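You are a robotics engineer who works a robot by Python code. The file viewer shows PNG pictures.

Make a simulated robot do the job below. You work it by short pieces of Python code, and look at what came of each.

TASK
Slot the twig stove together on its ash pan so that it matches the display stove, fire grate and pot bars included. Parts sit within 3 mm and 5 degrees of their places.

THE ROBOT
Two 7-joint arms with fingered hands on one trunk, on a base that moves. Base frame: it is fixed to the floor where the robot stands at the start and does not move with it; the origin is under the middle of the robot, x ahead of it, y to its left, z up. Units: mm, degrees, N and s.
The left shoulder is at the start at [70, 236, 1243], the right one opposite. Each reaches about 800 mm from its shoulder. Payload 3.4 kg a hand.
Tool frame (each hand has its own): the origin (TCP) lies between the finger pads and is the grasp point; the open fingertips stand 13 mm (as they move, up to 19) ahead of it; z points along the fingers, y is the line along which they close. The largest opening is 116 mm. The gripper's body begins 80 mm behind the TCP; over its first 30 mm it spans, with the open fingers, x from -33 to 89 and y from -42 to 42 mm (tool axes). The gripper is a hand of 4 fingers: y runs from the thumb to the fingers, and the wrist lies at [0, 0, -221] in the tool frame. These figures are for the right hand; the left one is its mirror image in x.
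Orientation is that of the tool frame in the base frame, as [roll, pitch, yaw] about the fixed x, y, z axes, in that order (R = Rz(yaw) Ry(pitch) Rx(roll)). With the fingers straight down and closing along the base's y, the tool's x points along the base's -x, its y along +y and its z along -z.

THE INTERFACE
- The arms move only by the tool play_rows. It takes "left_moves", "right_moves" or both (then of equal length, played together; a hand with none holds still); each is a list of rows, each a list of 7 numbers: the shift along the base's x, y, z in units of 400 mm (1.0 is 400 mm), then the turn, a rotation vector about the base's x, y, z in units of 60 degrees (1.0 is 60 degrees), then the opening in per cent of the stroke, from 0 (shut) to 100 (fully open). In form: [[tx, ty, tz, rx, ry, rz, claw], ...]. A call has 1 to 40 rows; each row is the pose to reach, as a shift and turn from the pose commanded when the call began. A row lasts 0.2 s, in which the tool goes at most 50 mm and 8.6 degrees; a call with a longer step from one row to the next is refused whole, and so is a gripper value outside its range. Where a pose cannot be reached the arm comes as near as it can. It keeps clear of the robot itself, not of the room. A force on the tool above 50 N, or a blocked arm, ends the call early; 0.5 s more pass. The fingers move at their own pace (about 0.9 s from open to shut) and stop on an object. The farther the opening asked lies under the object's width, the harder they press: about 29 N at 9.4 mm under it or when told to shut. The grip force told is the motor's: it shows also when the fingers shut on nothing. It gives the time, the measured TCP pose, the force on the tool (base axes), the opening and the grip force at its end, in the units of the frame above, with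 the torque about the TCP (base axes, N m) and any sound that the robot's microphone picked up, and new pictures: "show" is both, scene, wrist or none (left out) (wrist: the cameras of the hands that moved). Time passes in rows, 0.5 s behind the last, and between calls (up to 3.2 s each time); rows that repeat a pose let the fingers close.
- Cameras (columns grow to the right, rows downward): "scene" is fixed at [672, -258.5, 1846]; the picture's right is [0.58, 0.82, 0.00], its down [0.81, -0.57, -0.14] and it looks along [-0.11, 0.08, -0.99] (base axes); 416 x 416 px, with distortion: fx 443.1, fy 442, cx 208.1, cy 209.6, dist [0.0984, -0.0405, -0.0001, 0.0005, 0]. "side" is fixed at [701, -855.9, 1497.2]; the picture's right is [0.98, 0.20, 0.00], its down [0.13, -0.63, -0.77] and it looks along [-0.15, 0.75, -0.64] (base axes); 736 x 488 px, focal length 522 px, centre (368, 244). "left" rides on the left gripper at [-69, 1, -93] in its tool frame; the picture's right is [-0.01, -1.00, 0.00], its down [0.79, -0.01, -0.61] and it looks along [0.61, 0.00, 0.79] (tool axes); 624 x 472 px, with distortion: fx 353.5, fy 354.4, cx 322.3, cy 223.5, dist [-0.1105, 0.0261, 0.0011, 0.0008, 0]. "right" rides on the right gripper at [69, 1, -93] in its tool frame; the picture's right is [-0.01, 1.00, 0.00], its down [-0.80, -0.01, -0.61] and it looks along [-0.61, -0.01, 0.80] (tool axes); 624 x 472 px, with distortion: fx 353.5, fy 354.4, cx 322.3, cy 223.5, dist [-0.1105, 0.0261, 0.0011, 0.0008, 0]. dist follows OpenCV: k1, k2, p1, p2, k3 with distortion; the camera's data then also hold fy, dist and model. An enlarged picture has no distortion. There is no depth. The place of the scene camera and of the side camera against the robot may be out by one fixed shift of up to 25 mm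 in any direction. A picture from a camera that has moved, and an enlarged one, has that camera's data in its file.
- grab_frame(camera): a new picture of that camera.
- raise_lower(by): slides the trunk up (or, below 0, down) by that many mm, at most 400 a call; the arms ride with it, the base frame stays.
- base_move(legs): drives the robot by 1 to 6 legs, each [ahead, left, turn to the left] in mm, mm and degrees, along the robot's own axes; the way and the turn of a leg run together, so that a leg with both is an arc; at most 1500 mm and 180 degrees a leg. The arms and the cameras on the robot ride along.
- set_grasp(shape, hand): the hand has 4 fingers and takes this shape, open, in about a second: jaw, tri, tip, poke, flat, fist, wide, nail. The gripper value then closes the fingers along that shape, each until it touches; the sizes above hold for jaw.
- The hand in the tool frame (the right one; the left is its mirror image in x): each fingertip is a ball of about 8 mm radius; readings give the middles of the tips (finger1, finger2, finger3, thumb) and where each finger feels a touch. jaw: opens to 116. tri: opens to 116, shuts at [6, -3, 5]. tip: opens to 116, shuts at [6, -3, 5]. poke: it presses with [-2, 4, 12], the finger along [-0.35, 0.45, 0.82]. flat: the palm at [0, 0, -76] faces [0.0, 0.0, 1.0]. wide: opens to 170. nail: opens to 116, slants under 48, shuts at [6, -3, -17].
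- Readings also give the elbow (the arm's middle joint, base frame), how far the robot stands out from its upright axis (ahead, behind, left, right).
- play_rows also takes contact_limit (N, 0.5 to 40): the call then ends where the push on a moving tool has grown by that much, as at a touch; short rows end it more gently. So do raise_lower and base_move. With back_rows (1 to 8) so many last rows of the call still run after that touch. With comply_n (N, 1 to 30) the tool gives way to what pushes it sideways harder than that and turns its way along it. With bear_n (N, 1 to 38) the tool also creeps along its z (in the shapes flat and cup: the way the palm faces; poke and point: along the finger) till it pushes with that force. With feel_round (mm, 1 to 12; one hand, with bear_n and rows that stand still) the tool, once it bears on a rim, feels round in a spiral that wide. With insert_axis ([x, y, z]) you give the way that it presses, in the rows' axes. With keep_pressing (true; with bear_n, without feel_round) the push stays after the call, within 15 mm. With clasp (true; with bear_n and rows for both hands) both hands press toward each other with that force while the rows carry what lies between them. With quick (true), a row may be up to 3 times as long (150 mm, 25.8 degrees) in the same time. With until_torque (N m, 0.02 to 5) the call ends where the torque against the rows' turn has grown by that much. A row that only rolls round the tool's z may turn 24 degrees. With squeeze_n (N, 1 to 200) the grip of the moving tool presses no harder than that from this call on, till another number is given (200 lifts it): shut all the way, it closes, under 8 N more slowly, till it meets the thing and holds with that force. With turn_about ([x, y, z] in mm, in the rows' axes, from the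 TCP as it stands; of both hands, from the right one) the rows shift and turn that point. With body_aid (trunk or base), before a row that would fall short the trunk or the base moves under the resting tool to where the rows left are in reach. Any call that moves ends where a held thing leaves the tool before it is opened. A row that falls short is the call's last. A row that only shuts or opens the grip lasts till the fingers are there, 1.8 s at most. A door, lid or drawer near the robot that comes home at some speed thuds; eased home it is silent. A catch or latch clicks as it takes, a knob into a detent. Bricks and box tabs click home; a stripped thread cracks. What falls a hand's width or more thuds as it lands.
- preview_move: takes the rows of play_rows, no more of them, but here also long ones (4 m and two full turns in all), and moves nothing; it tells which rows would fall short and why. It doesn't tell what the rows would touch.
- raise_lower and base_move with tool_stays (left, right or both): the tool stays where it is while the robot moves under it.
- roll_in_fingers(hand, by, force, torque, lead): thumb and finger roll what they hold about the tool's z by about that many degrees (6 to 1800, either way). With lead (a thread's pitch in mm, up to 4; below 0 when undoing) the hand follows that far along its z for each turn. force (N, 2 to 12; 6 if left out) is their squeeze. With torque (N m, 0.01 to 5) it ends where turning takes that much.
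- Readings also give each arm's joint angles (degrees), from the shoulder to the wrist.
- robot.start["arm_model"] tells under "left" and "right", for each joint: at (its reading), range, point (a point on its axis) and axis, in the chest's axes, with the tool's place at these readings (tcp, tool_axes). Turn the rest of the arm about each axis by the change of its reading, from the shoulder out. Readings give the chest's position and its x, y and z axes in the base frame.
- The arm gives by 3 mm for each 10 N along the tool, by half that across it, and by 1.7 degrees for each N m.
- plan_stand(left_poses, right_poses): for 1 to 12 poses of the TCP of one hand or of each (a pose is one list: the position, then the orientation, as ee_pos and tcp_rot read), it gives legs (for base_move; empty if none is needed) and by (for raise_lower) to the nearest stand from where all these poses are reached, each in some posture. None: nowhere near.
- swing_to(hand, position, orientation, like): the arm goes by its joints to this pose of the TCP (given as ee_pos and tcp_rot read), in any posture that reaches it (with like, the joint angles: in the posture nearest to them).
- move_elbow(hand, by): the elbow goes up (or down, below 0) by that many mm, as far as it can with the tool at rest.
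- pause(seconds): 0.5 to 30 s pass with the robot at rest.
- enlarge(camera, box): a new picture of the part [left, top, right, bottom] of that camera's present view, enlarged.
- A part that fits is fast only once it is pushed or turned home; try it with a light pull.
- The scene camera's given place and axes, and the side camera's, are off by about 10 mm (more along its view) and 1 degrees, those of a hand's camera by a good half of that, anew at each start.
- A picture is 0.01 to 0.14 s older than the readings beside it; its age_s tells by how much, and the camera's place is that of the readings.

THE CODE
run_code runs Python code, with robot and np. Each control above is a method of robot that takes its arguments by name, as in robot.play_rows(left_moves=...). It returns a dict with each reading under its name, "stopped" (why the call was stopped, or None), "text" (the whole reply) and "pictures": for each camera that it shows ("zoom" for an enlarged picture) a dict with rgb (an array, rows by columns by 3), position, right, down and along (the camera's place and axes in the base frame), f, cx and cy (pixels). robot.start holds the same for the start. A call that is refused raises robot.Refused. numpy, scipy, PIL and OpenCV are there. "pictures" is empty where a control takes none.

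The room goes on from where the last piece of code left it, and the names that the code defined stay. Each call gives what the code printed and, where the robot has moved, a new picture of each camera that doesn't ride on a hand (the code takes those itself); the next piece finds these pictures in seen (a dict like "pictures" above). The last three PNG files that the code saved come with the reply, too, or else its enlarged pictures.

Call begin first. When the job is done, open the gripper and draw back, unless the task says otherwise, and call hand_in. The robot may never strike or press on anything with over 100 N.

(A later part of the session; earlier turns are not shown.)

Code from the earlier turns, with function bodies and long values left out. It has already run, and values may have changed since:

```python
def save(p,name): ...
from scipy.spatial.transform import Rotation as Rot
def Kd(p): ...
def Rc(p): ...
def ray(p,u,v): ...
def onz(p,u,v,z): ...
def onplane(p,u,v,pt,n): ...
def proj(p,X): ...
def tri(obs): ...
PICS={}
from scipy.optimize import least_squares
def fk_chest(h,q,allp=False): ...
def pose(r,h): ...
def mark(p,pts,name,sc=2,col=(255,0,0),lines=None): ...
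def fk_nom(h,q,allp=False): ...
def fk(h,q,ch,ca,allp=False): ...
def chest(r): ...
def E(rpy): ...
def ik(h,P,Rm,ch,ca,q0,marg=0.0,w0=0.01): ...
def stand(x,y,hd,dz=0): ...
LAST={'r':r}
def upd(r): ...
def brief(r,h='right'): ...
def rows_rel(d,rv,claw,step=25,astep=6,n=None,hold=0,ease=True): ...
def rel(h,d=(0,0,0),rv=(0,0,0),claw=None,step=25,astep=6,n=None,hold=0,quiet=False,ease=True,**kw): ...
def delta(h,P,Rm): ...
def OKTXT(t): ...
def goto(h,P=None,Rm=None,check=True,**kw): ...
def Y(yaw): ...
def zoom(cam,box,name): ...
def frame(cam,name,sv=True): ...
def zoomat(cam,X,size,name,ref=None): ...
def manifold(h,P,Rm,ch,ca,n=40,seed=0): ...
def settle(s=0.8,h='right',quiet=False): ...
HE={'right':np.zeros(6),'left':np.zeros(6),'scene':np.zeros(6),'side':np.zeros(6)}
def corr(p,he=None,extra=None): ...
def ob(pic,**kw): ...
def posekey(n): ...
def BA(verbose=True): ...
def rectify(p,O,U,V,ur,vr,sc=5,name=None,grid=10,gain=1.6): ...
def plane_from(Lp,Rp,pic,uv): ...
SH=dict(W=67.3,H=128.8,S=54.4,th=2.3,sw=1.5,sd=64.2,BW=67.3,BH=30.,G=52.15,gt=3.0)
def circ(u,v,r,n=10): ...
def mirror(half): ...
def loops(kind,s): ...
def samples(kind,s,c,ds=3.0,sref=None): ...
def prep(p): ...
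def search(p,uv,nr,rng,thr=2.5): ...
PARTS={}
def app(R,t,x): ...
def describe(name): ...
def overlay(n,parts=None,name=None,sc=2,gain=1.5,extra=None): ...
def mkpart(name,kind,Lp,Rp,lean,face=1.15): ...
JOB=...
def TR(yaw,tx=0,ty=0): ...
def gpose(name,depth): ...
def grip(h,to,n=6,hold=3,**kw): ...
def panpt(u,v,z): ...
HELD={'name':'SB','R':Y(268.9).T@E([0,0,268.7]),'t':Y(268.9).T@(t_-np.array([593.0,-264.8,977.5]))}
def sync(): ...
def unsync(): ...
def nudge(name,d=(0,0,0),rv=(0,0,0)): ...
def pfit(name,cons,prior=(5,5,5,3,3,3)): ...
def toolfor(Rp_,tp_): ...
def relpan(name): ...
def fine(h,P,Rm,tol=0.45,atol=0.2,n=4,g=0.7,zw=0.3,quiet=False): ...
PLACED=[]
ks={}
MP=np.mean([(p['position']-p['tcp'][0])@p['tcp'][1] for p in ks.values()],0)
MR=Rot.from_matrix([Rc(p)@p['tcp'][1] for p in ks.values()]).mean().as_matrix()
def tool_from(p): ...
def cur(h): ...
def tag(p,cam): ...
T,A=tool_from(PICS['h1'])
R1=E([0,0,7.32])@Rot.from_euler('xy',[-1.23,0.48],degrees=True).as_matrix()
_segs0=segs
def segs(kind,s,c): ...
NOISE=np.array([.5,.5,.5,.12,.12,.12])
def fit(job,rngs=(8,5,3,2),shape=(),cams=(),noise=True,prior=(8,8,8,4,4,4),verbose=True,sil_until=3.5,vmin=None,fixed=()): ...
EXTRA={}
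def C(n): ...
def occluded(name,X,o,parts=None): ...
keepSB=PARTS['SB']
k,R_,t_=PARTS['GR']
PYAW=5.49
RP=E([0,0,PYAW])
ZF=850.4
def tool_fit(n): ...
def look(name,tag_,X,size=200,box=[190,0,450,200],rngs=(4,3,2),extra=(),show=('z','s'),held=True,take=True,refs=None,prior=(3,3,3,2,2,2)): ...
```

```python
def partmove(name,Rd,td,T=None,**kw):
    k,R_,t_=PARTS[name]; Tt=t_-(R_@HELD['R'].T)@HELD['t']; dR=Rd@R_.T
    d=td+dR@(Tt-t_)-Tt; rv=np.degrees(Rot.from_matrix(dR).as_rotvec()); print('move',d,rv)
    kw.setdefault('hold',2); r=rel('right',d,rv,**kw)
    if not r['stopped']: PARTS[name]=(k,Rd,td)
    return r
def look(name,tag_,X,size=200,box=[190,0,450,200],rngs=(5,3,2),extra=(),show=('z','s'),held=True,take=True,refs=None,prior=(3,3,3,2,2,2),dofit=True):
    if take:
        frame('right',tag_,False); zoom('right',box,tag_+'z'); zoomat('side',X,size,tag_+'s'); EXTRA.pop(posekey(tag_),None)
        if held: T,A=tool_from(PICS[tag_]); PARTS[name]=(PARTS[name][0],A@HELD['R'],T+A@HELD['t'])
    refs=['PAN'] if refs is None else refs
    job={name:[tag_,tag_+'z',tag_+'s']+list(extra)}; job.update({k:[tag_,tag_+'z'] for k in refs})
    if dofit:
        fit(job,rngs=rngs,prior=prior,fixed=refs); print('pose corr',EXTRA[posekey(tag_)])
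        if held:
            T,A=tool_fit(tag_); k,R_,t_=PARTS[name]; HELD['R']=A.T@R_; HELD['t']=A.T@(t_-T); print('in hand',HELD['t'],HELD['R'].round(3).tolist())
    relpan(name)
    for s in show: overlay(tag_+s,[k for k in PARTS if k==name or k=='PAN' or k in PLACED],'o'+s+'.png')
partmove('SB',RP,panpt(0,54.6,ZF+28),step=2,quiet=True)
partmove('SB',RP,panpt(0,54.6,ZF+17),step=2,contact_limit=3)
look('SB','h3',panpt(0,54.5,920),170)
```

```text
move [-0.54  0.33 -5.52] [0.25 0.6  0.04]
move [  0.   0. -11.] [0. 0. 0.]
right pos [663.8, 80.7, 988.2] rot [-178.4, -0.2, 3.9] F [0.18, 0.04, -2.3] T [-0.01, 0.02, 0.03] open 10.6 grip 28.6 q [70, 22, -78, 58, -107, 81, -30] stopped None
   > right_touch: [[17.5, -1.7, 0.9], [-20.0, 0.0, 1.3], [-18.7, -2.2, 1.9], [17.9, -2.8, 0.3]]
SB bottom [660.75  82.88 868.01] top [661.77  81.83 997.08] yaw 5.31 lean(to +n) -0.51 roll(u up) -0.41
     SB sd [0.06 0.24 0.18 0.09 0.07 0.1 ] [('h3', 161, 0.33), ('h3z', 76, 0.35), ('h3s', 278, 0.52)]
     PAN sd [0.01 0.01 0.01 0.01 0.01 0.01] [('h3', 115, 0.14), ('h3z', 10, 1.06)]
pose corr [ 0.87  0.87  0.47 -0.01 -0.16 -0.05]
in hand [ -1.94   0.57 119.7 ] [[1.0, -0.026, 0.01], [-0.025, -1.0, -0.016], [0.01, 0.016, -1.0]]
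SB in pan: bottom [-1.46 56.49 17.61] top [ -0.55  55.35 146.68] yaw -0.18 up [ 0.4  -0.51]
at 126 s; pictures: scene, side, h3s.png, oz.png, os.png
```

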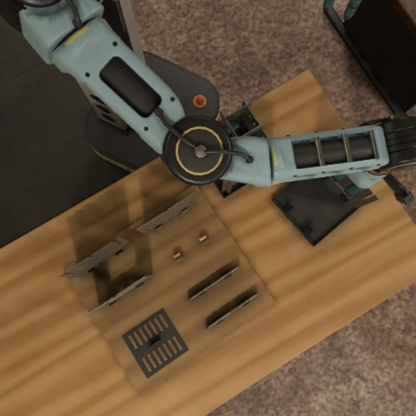

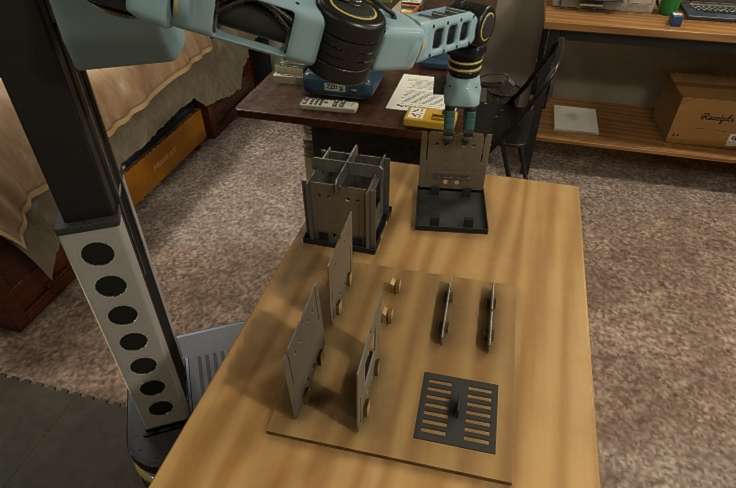

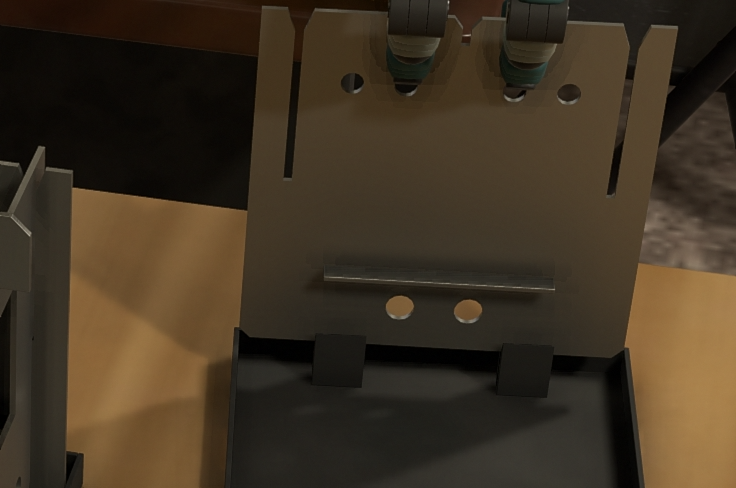

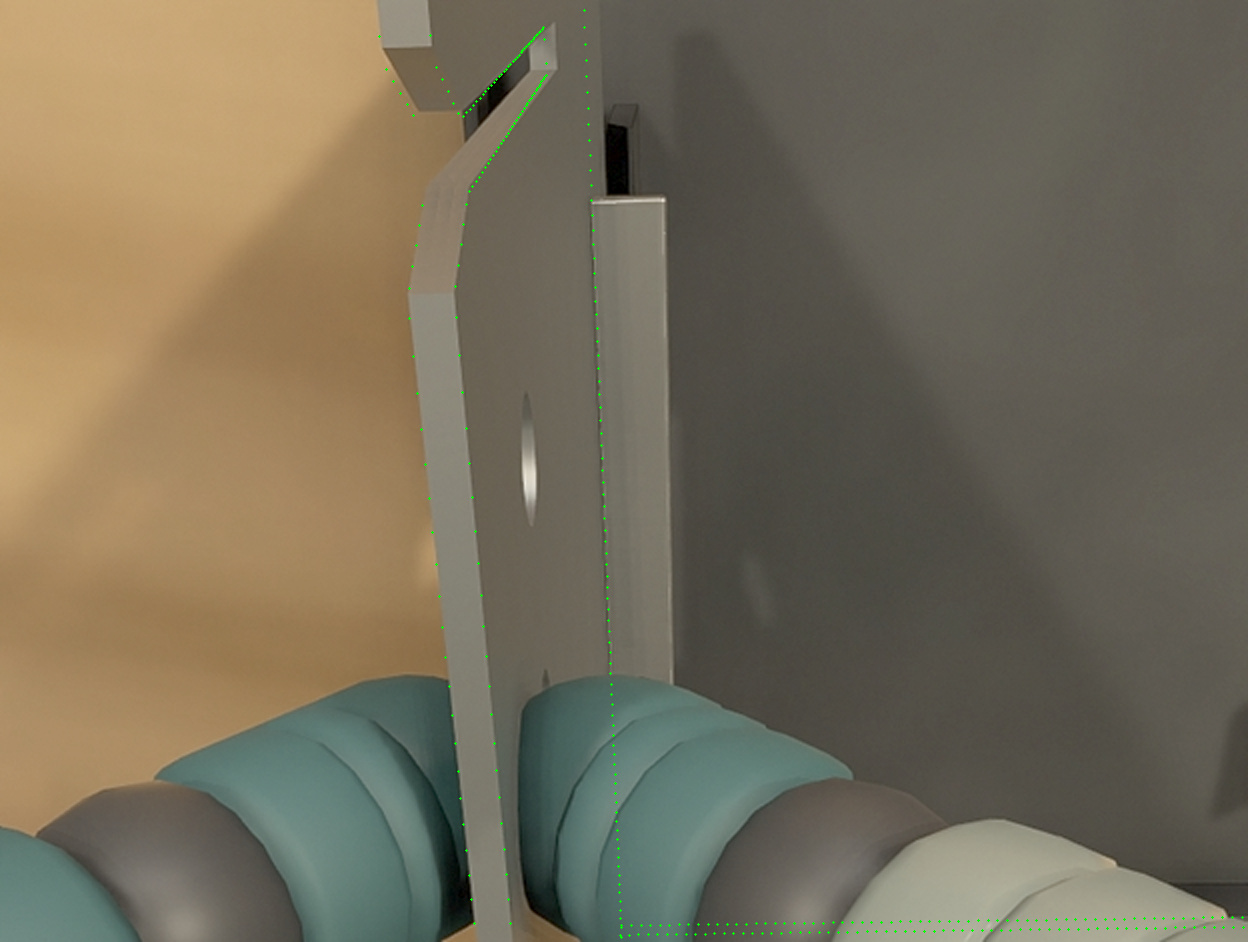

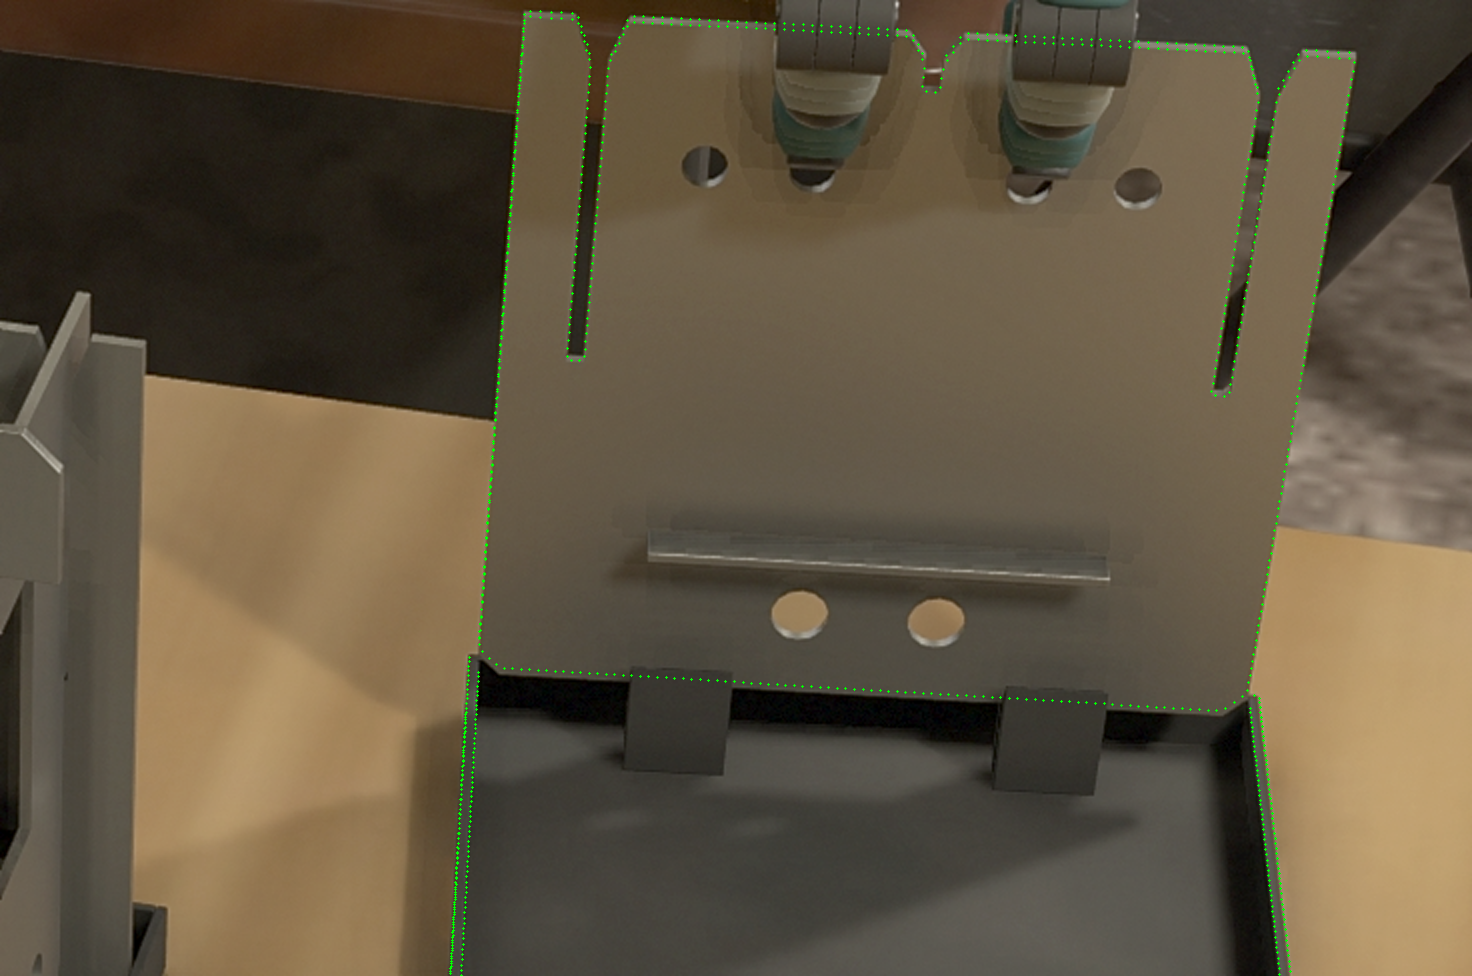

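```python
rel('right',RP@np.array([1.1,-0.3,-3]),n=3,hold=1,contact_limit=3)
r=rel('right',[0,0,-10],step=1.5,hold=2,contact_limit=3)
look('SB','h4',panpt(0,54.5,915),170,show=('s',))
```

```text
right pos [665.1, 80.7, 984.6] rot [-178.4, -0.1, 3.7] F [0.7, 0.0, -2.4] T [-0.02, 0.01, -0.01] open 10.6 grip 29.2 q [70, 22, -78, 57, -107, 80, -30] stopped None
   > right_touch: [[18.3, -1.1, 2.0], [-19.3, 0.2, 0.9], [-17.6, -2.5, 1.0], [19.3, -4.2, 1.3]]
right pos [664.2, 80.6, 975.7] rot [-178.7, -0.2, 3.7] F [-0.14, 0.37, -2.44] T [0.03, 0.03, 0.01] open 10.6 grip 29.1 q [69, 22, -78, 55, -108, 79, -30] stopped None
   > right_touch: [[17.0, -1.5, 1.2], [-18.4, 0.6, 0.9], [-18.5, -2.0, 0.7], [18.5, -3.4, 0.9]]
SB bottom [662.37  82.89 854.97] top [663.32  81.11 984.04] yaw 5.12 lean(to +n) -0.83 roll(u up) -0.35
     SB sd [0.06 0.26 0.2  0.1  0.07 0.11] [('h4', 165, 0.35), ('h4z', 78, 0.27), ('h4s', 260, 0.46)]
     PAN sd [0.01 0.01 0.01 0.01 0.01 0.01] [('h4', 86, 0.11)]
pose corr [ 0.9   0.04  0.18 -0.11 -0.13 -0.01]
in hand [ -2.13  -0.33 120.35] [[1.0, -0.026, 0.011], [-0.026, -1.0, -0.008], [0.011, 0.008, -1.0]]
SB in pan: bottom [ 0.15 56.35  4.57] top [  0.92  54.48 133.64] yaw -0.37 up [ 0.34 -0.83]
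at 130 s; pictures: scene, side, h4z.png, h4s.png, os.png
```

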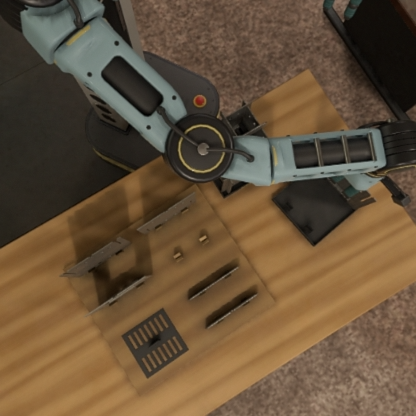

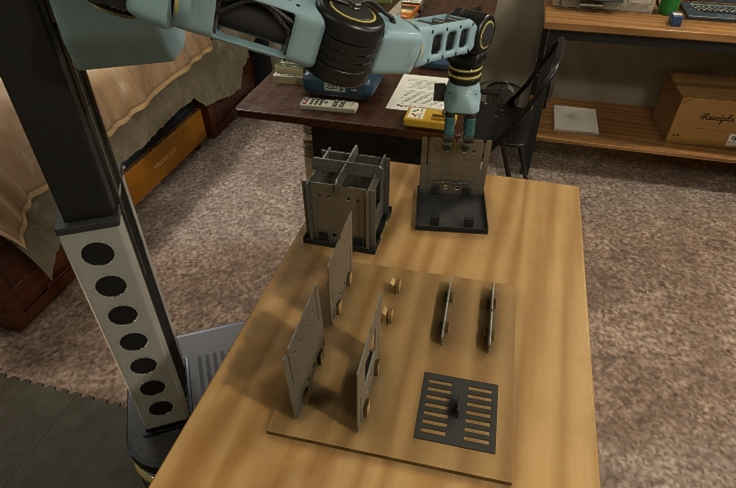

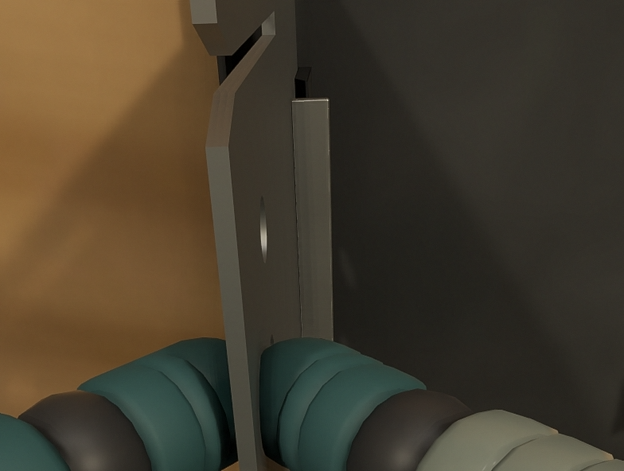

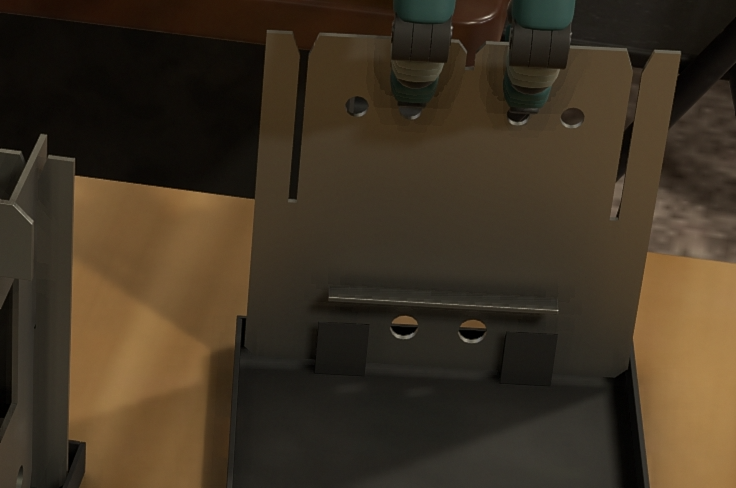

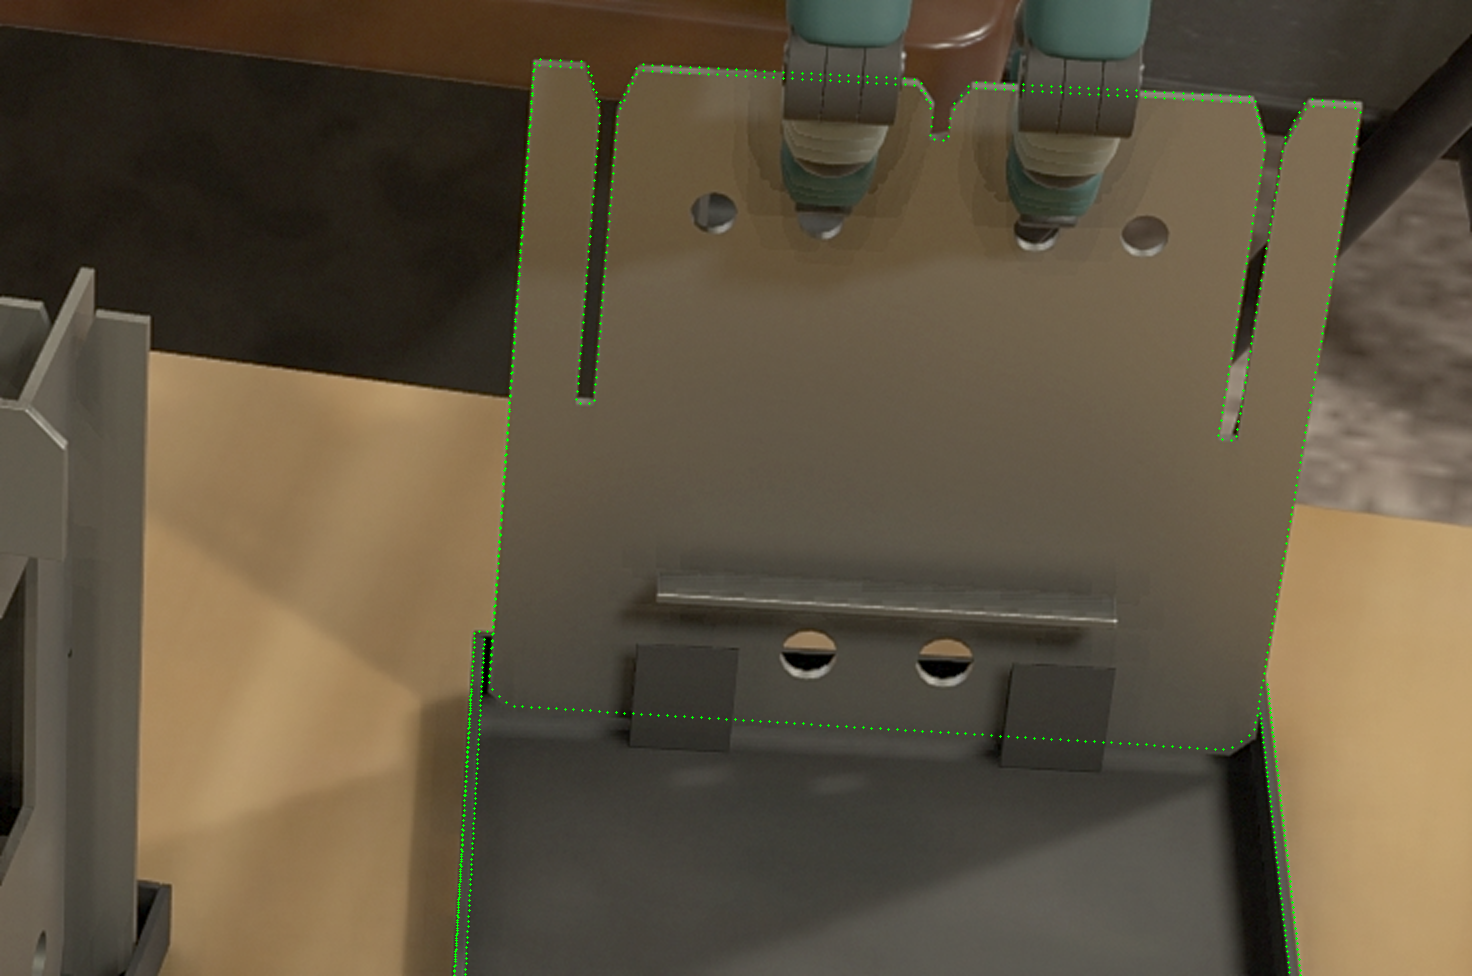

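```python
r=rel('right',[0,0,-7],step=1.0,hold=2,contact_limit=3)
r=settle(0.6); T,A=cur('right'); print(T)
```

```text
right pos [663.9, 79.7, 972.4] rot [-178.7, -0.4, 3.7] F [0.3, 0.9, -0.9] T [0.01, 0.0, 0.01] open 10.6 grip 29.4 q [69, 21, -78, 55, -108, 79, -31] stopped stopped in row 8 (right hand): the force on the tool changed by as much as was asked; the commanded pose now lies on the row's line, as far along as the tool got
   > right_touch: [[17.3, -1.0, 1.0], [-18.8, -0.2, 0.9], [-18.3, -2.1, 1.2], [19.2, -2.5, 0.4]]
right pos [663.9, 80.2, 972.4] rot [-178.4, -0.2, 3.5] F [-0.55, 0.29, -0.76] T [-0.01, -0.03, 0.06] open 10.6 grip 29.3 q [69, 21, -78, 54, -108, 79, -31] stopped None
   > right_touch: [[17.6, -1.0, 0.9], [-19.4, -0.4, 0.8], [-18.1, -2.2, 0.7], [18.4, -3.1, 1.1]]
[664.95  80.85 970.89]
at 133 s; pictures: scene, side
```

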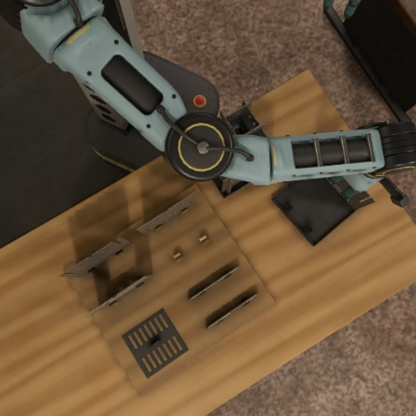

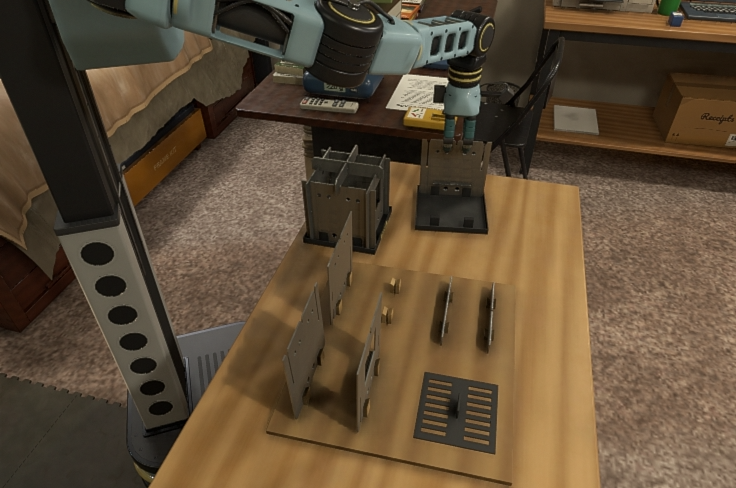

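```python
grip('right',28,n=10,hold=2)
rel('right',[0,0,45],step=8,quiet=True)
PARTS['SB']=('side',RP,panpt(0,54.7,ZF)); PLACED=['SB']; HELD['name']=None
goto('right',panpt(10,10,1075),Y(365.5),claw=60,quiet=True); settle(0.5)
look('SB','p1',panpt(0,54.5,915),170,box=[100,0,460,270],held=False,rngs=(10,6,4,2))
```

```text
right pos [665.2, 81.3, 970.5] rot [-178.4, 0.1, 3.8] F [-0.24, -0.07, 0.18] T [-0.02, 0.0, -0.01] open 31.5 grip 0.1 q [69, 21, -78, 54, -107, 79, -31] stopped None
  tips [[18.9, 23.3, 5.0], [-18.9, 24.1, 4.3], [-19.2, -23.5, 4.8], [17.8, -24.0, 4.9]]
right pos [676.1, 37.3, 1076.4] rot [-179.9, -0.2, 5.5] F [0.2, 0.21, 0.48] T [0.01, -0.03, 0.02] open 69.8 grip 0.2 q [77, 33, -75, 70, -103, 92, -30] stopped None
SB bottom [663.09  80.39 852.13] top [663.6   76.9  981.16] yaw 5.50 lean(to +n) -1.57 roll(u up) -0.08
     SB sd [0.05 0.19 0.14 0.08 0.06 0.09] [('p1', 200, 0.24), ('p1z', 209, 0.15), ('p1s', 319, 0.28)]
     PAN sd [0.01 0.01 0.01 0.01 0.01 0.01] [('p1', 132, 0.48), ('p1z', 127, 1.35)]
pose corr [ 1.56 -0.13 -0.28 -0.06 -0.29 -0.23]
SB in pan: bottom [ 0.63 53.79  1.73] top [  0.8   50.27 130.76] yaw 0.01 up [ 0.08 -1.57]
at 142 s; pictures: scene, side, p1s.png, oz.png, os.png
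```

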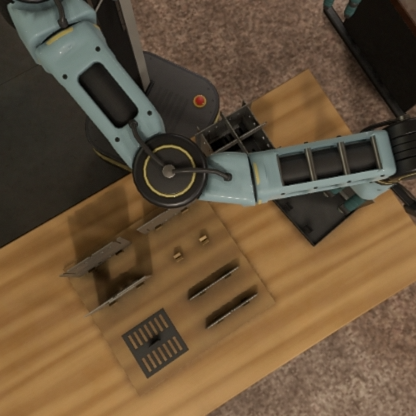

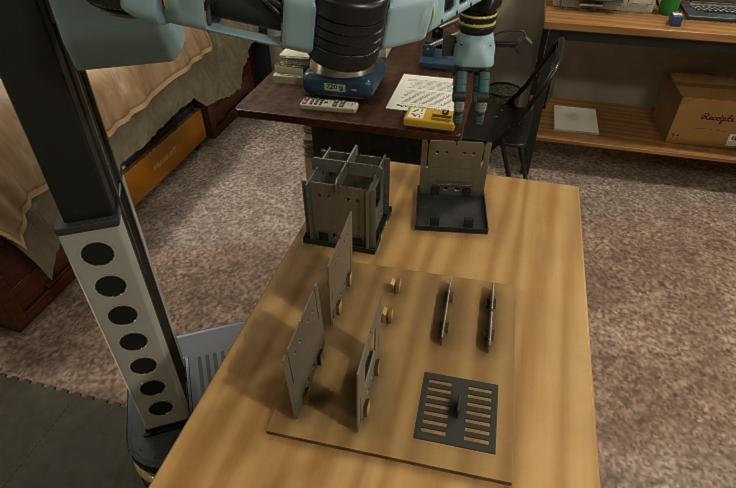

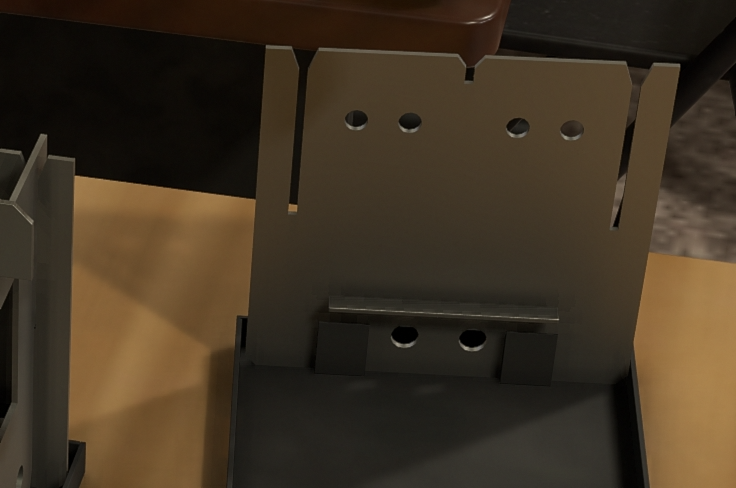

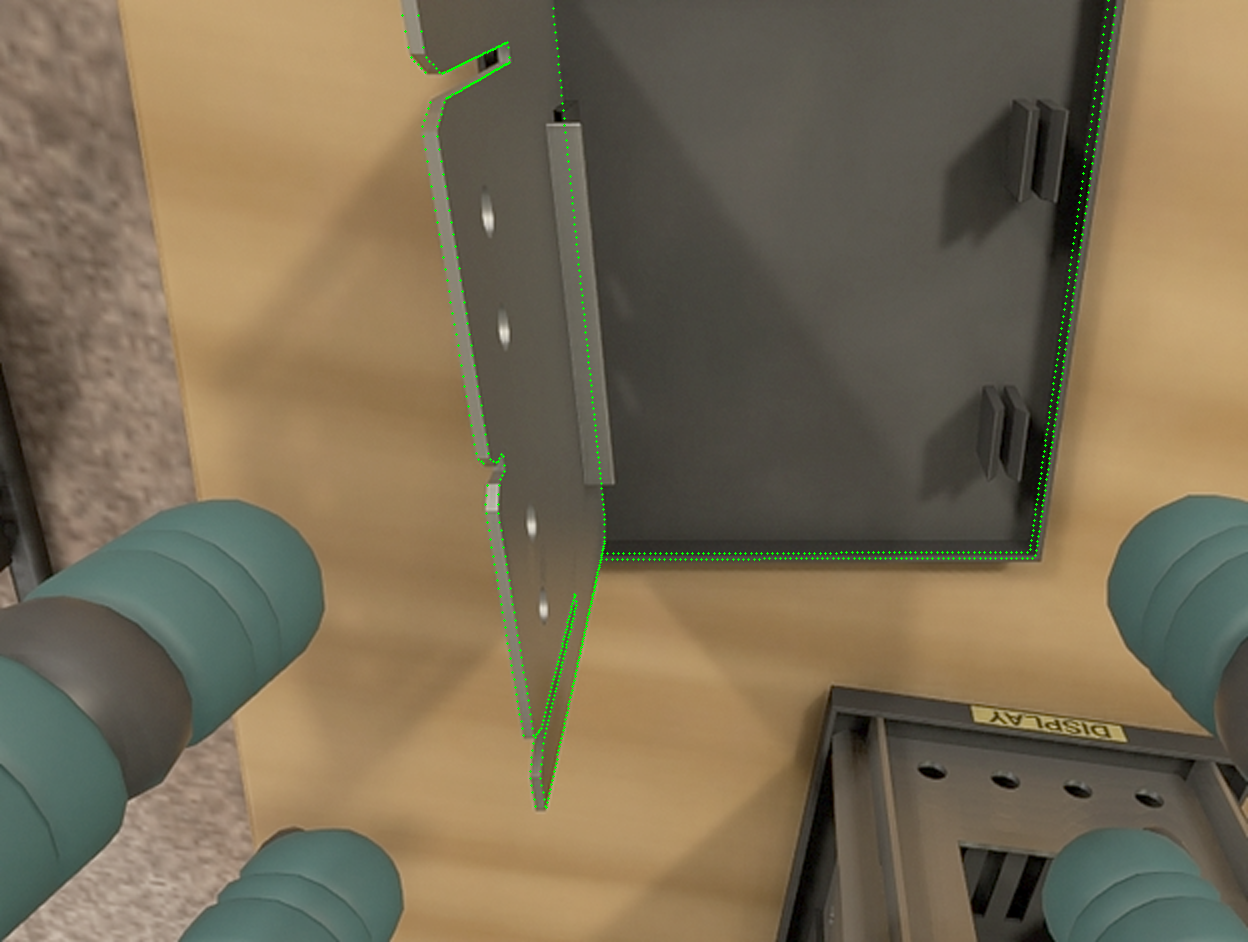

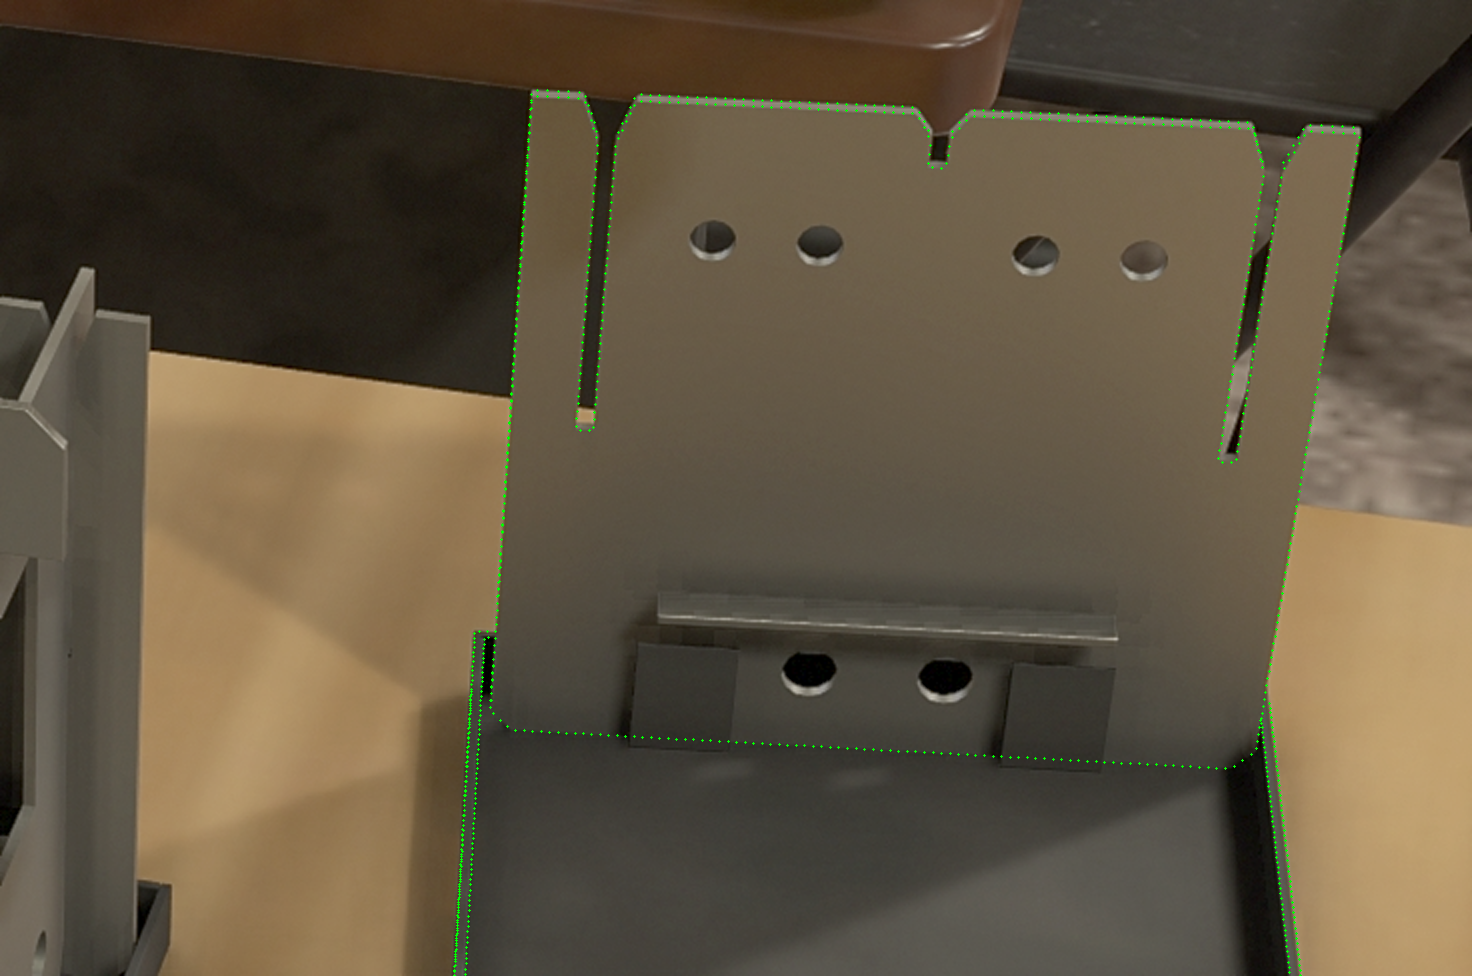

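```python
def approach(name,depth,yaw=None,claw=30,up=50):
    G,yw=gpose(name,depth); yw=yw if yaw is None else yaw
    goto('right',G+[0,0,up],Y(yw),claw=claw,quiet=True); settle(0.4,quiet=True)
    goto('right',G+[0,0,up/2],Y(yw),step=10,hold=2,quiet=True)
    goto('right',G,Y(yw),step=8,hold=2,contact_limit=5); d,rv=delta('right',G,Y(yw)); print('err',d,rv)
    return G,yw
goto('right',[660,-150,1085],Y(315),quiet=True)
goto('right',[560,-400,1075],Y(268.7),quiet=True)
G,yw=approach('SA',10)
frame('right','g3',False); overlay('g3',['SA','FR'],'a.png')
```

```text
Traceback (most recent call last):
  File "code50", line 9, in <module>
    G,yw=approach('SA',10)
         ~~~~~~~~^^^^^^^^^
  File "code50", line 3, in approach
    goto('right',G+[0,0,up],Y(yw),claw=claw,quiet=True); settle(0.4,quiet=True)
                                                         ~~~~~~^^^^^^^^^^^^^^^^
  File "code18", line 2, in settle
    r=upd(robot.pause(seconds=s))
          ~~~~~~~~~~~^^^^^^^^^^^
Refused: 0.4 is not a number from 0.5 to 30
at 151 s; pictures: scene, side
```

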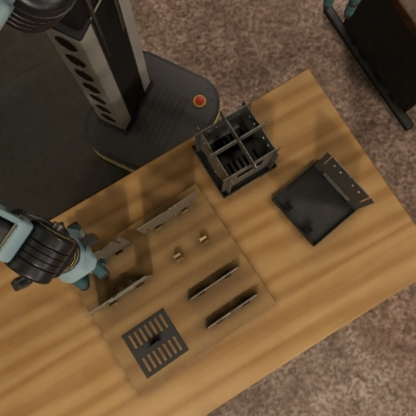

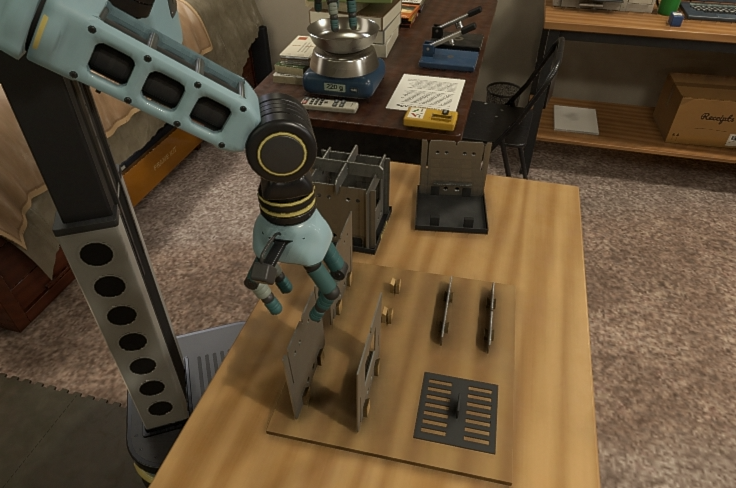

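```python
def approach(name,depth,yaw=None,claw=30,up=50):
    G,yw=gpose(name,depth); yw=yw if yaw is None else yaw
    goto('right',G+[0,0,up],Y(yw),claw=claw,hold=2,quiet=True)
    goto('right',G+[0,0,up/2],Y(yw),step=10,hold=2,quiet=True)
    goto('right',G,Y(yw),step=8,hold=2,contact_limit=5); d,rv=delta('right',G,Y(yw)); print('err',d,rv)
    return G,yw
G,yw=approach('SA',10)
frame('right','g3',False); overlay('g3',['SA','FR'],'a.png')
```

```text
right pos [505.5, -432.7, 978.6] rot [179.8, 0.0, -91.3] F [-0.27, -0.38, -0.27] T [0.0, -0.01, 0.02] open 34.2 grip 0.1 q [54, 119, -98, 117, -91, 46, 28] stopped None
err [ 0.28  1.11 -0.21] [ 0.07 -0.3   0.01]
at 155 s; pictures: scene, side, a.png
```

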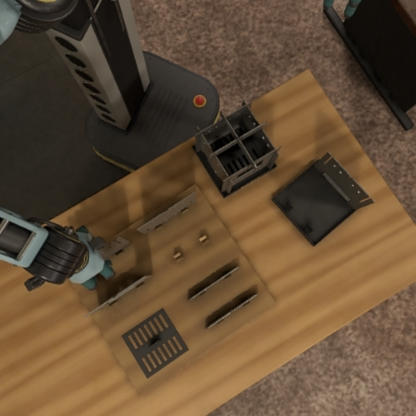

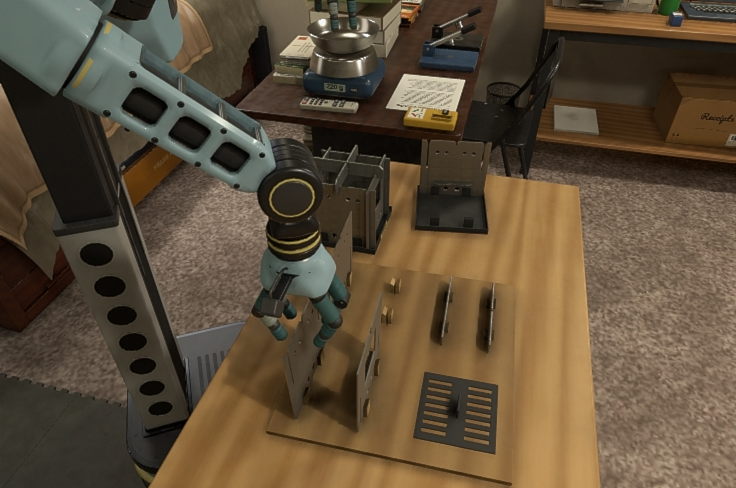

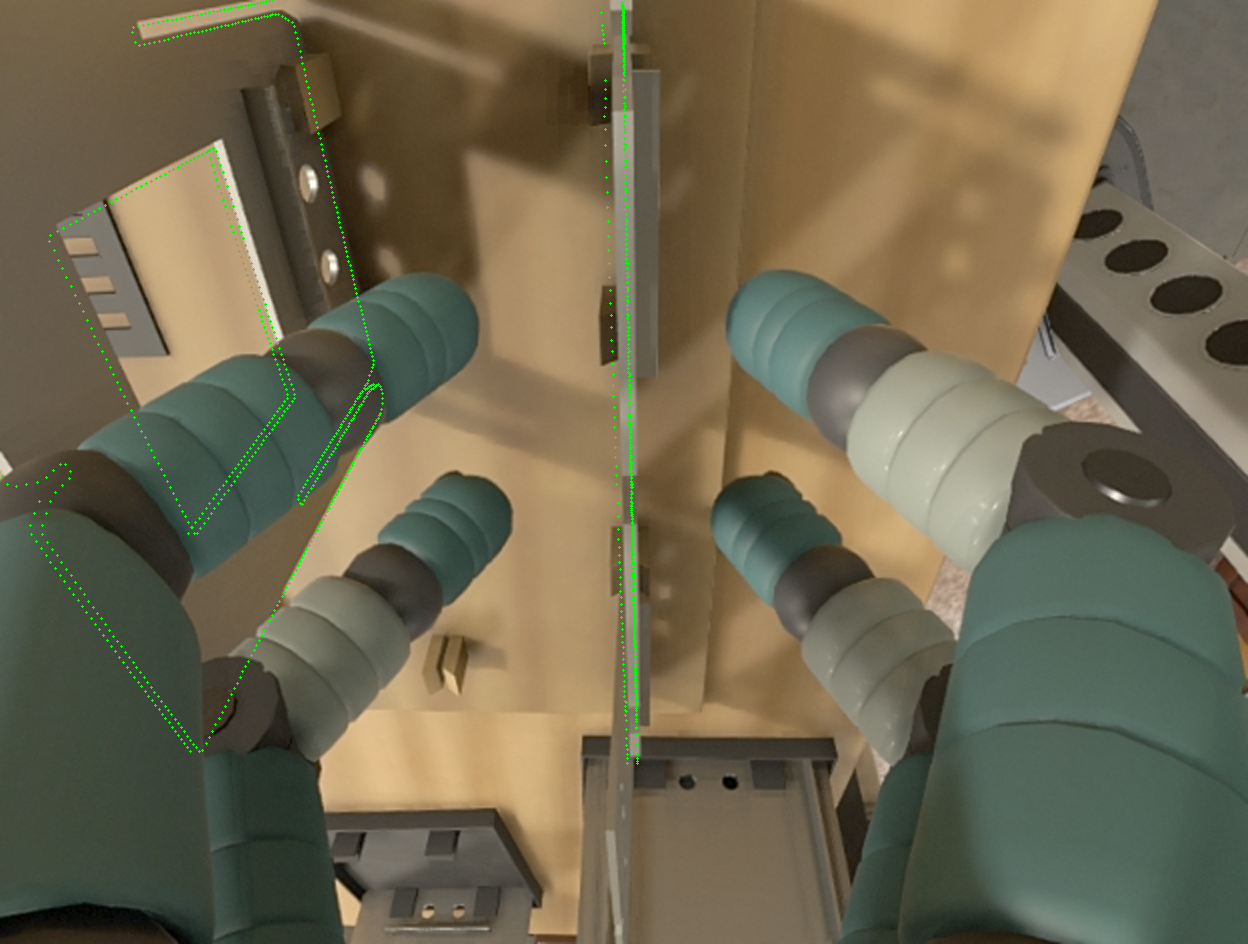

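```python
def pickup(name,lift=30):
    T,A=cur('right'); k,R_,t_=PARTS[name]; yw=np.degrees(np.arctan2(R_[1,0],R_[0,0]))
    HELD.update(name=name,R=A.T@E([0,0,yw]),t=A.T@(t_-T))
    grip('right',0); r=rel('right',[0,0,lift],step=4,hold=2); return r
pickup('SA')
goto('right',[505,-432,1135],None,step=20,quiet=True)
goto('right',[660,-260,1135],Y(235),step=20,astep=5,quiet=True)
goto('right',panpt(0,-62,1135),Y(185.5),step=20,astep=5,quiet=True)
goto('right',panpt(0,-54.6,1020),Y(185.5),step=15,hold=3)
look('SA','h5',panpt(0,-54.5,950),200,dofit=False)
```

```text
right pos [505.5, -432.7, 978.1] rot [179.7, -0.2, -91.4] F [-0.31, 0.09, -0.03] T [0.03, 0.01, -0.03] open 10.9 grip 29.3 q [54, 119, -98, 117, -91, 46, 28] stopped None
   > right_touch: [[19.0, -0.1, 0.6], [-19.1, 0.3, 1.5], [-18.4, -2.1, 0.8], [17.6, -1.9, 1.3]]
  tips [[19.6, 5.6, 0.8], [-19.2, 5.3, 1.4], [-19.0, -5.6, 0.9], [18.5, -6.3, 1.3]]
right pos [504.8, -432.5, 1007.6] rot [179.7, -0.2, -91.3] F [-0.03, -0.03, -2.74] T [-0.01, 0.02, 0.02] open 10.9 grip 29.4 q [55, 124, -94, 120, -88, 51, 26] stopped None
   > right_touch: [[19.7, 0.3, 0.8], [-19.5, -0.2, 1.2], [-19.1, -1.2, 0.6], [18.4, -1.4, 0.6]]
right pos [673.7, -26.1, 1019.7] rot [-179.7, -0.3, -174.6] F [-0.12, 0.15, -2.71] T [0.04, 0.01, 0.03] open 11.1 grip 29.2 q [60, 41, -61, 79, -114, 92, 146] stopped None
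   > right_touch: [[17.9, 0.0, 0.8], [-18.4, -0.1, 0.9], [-17.7, -1.8, 1.0], [17.8, -2.0, 1.4]]
SA in pan: bottom [  0.53 -56.69  50.36] top [  0.88 -55.16 179.42] yaw 179.96 up [0.15 0.68]
at 173 s; pictures: scene, side, h5s.png, oz.png, os.png
```

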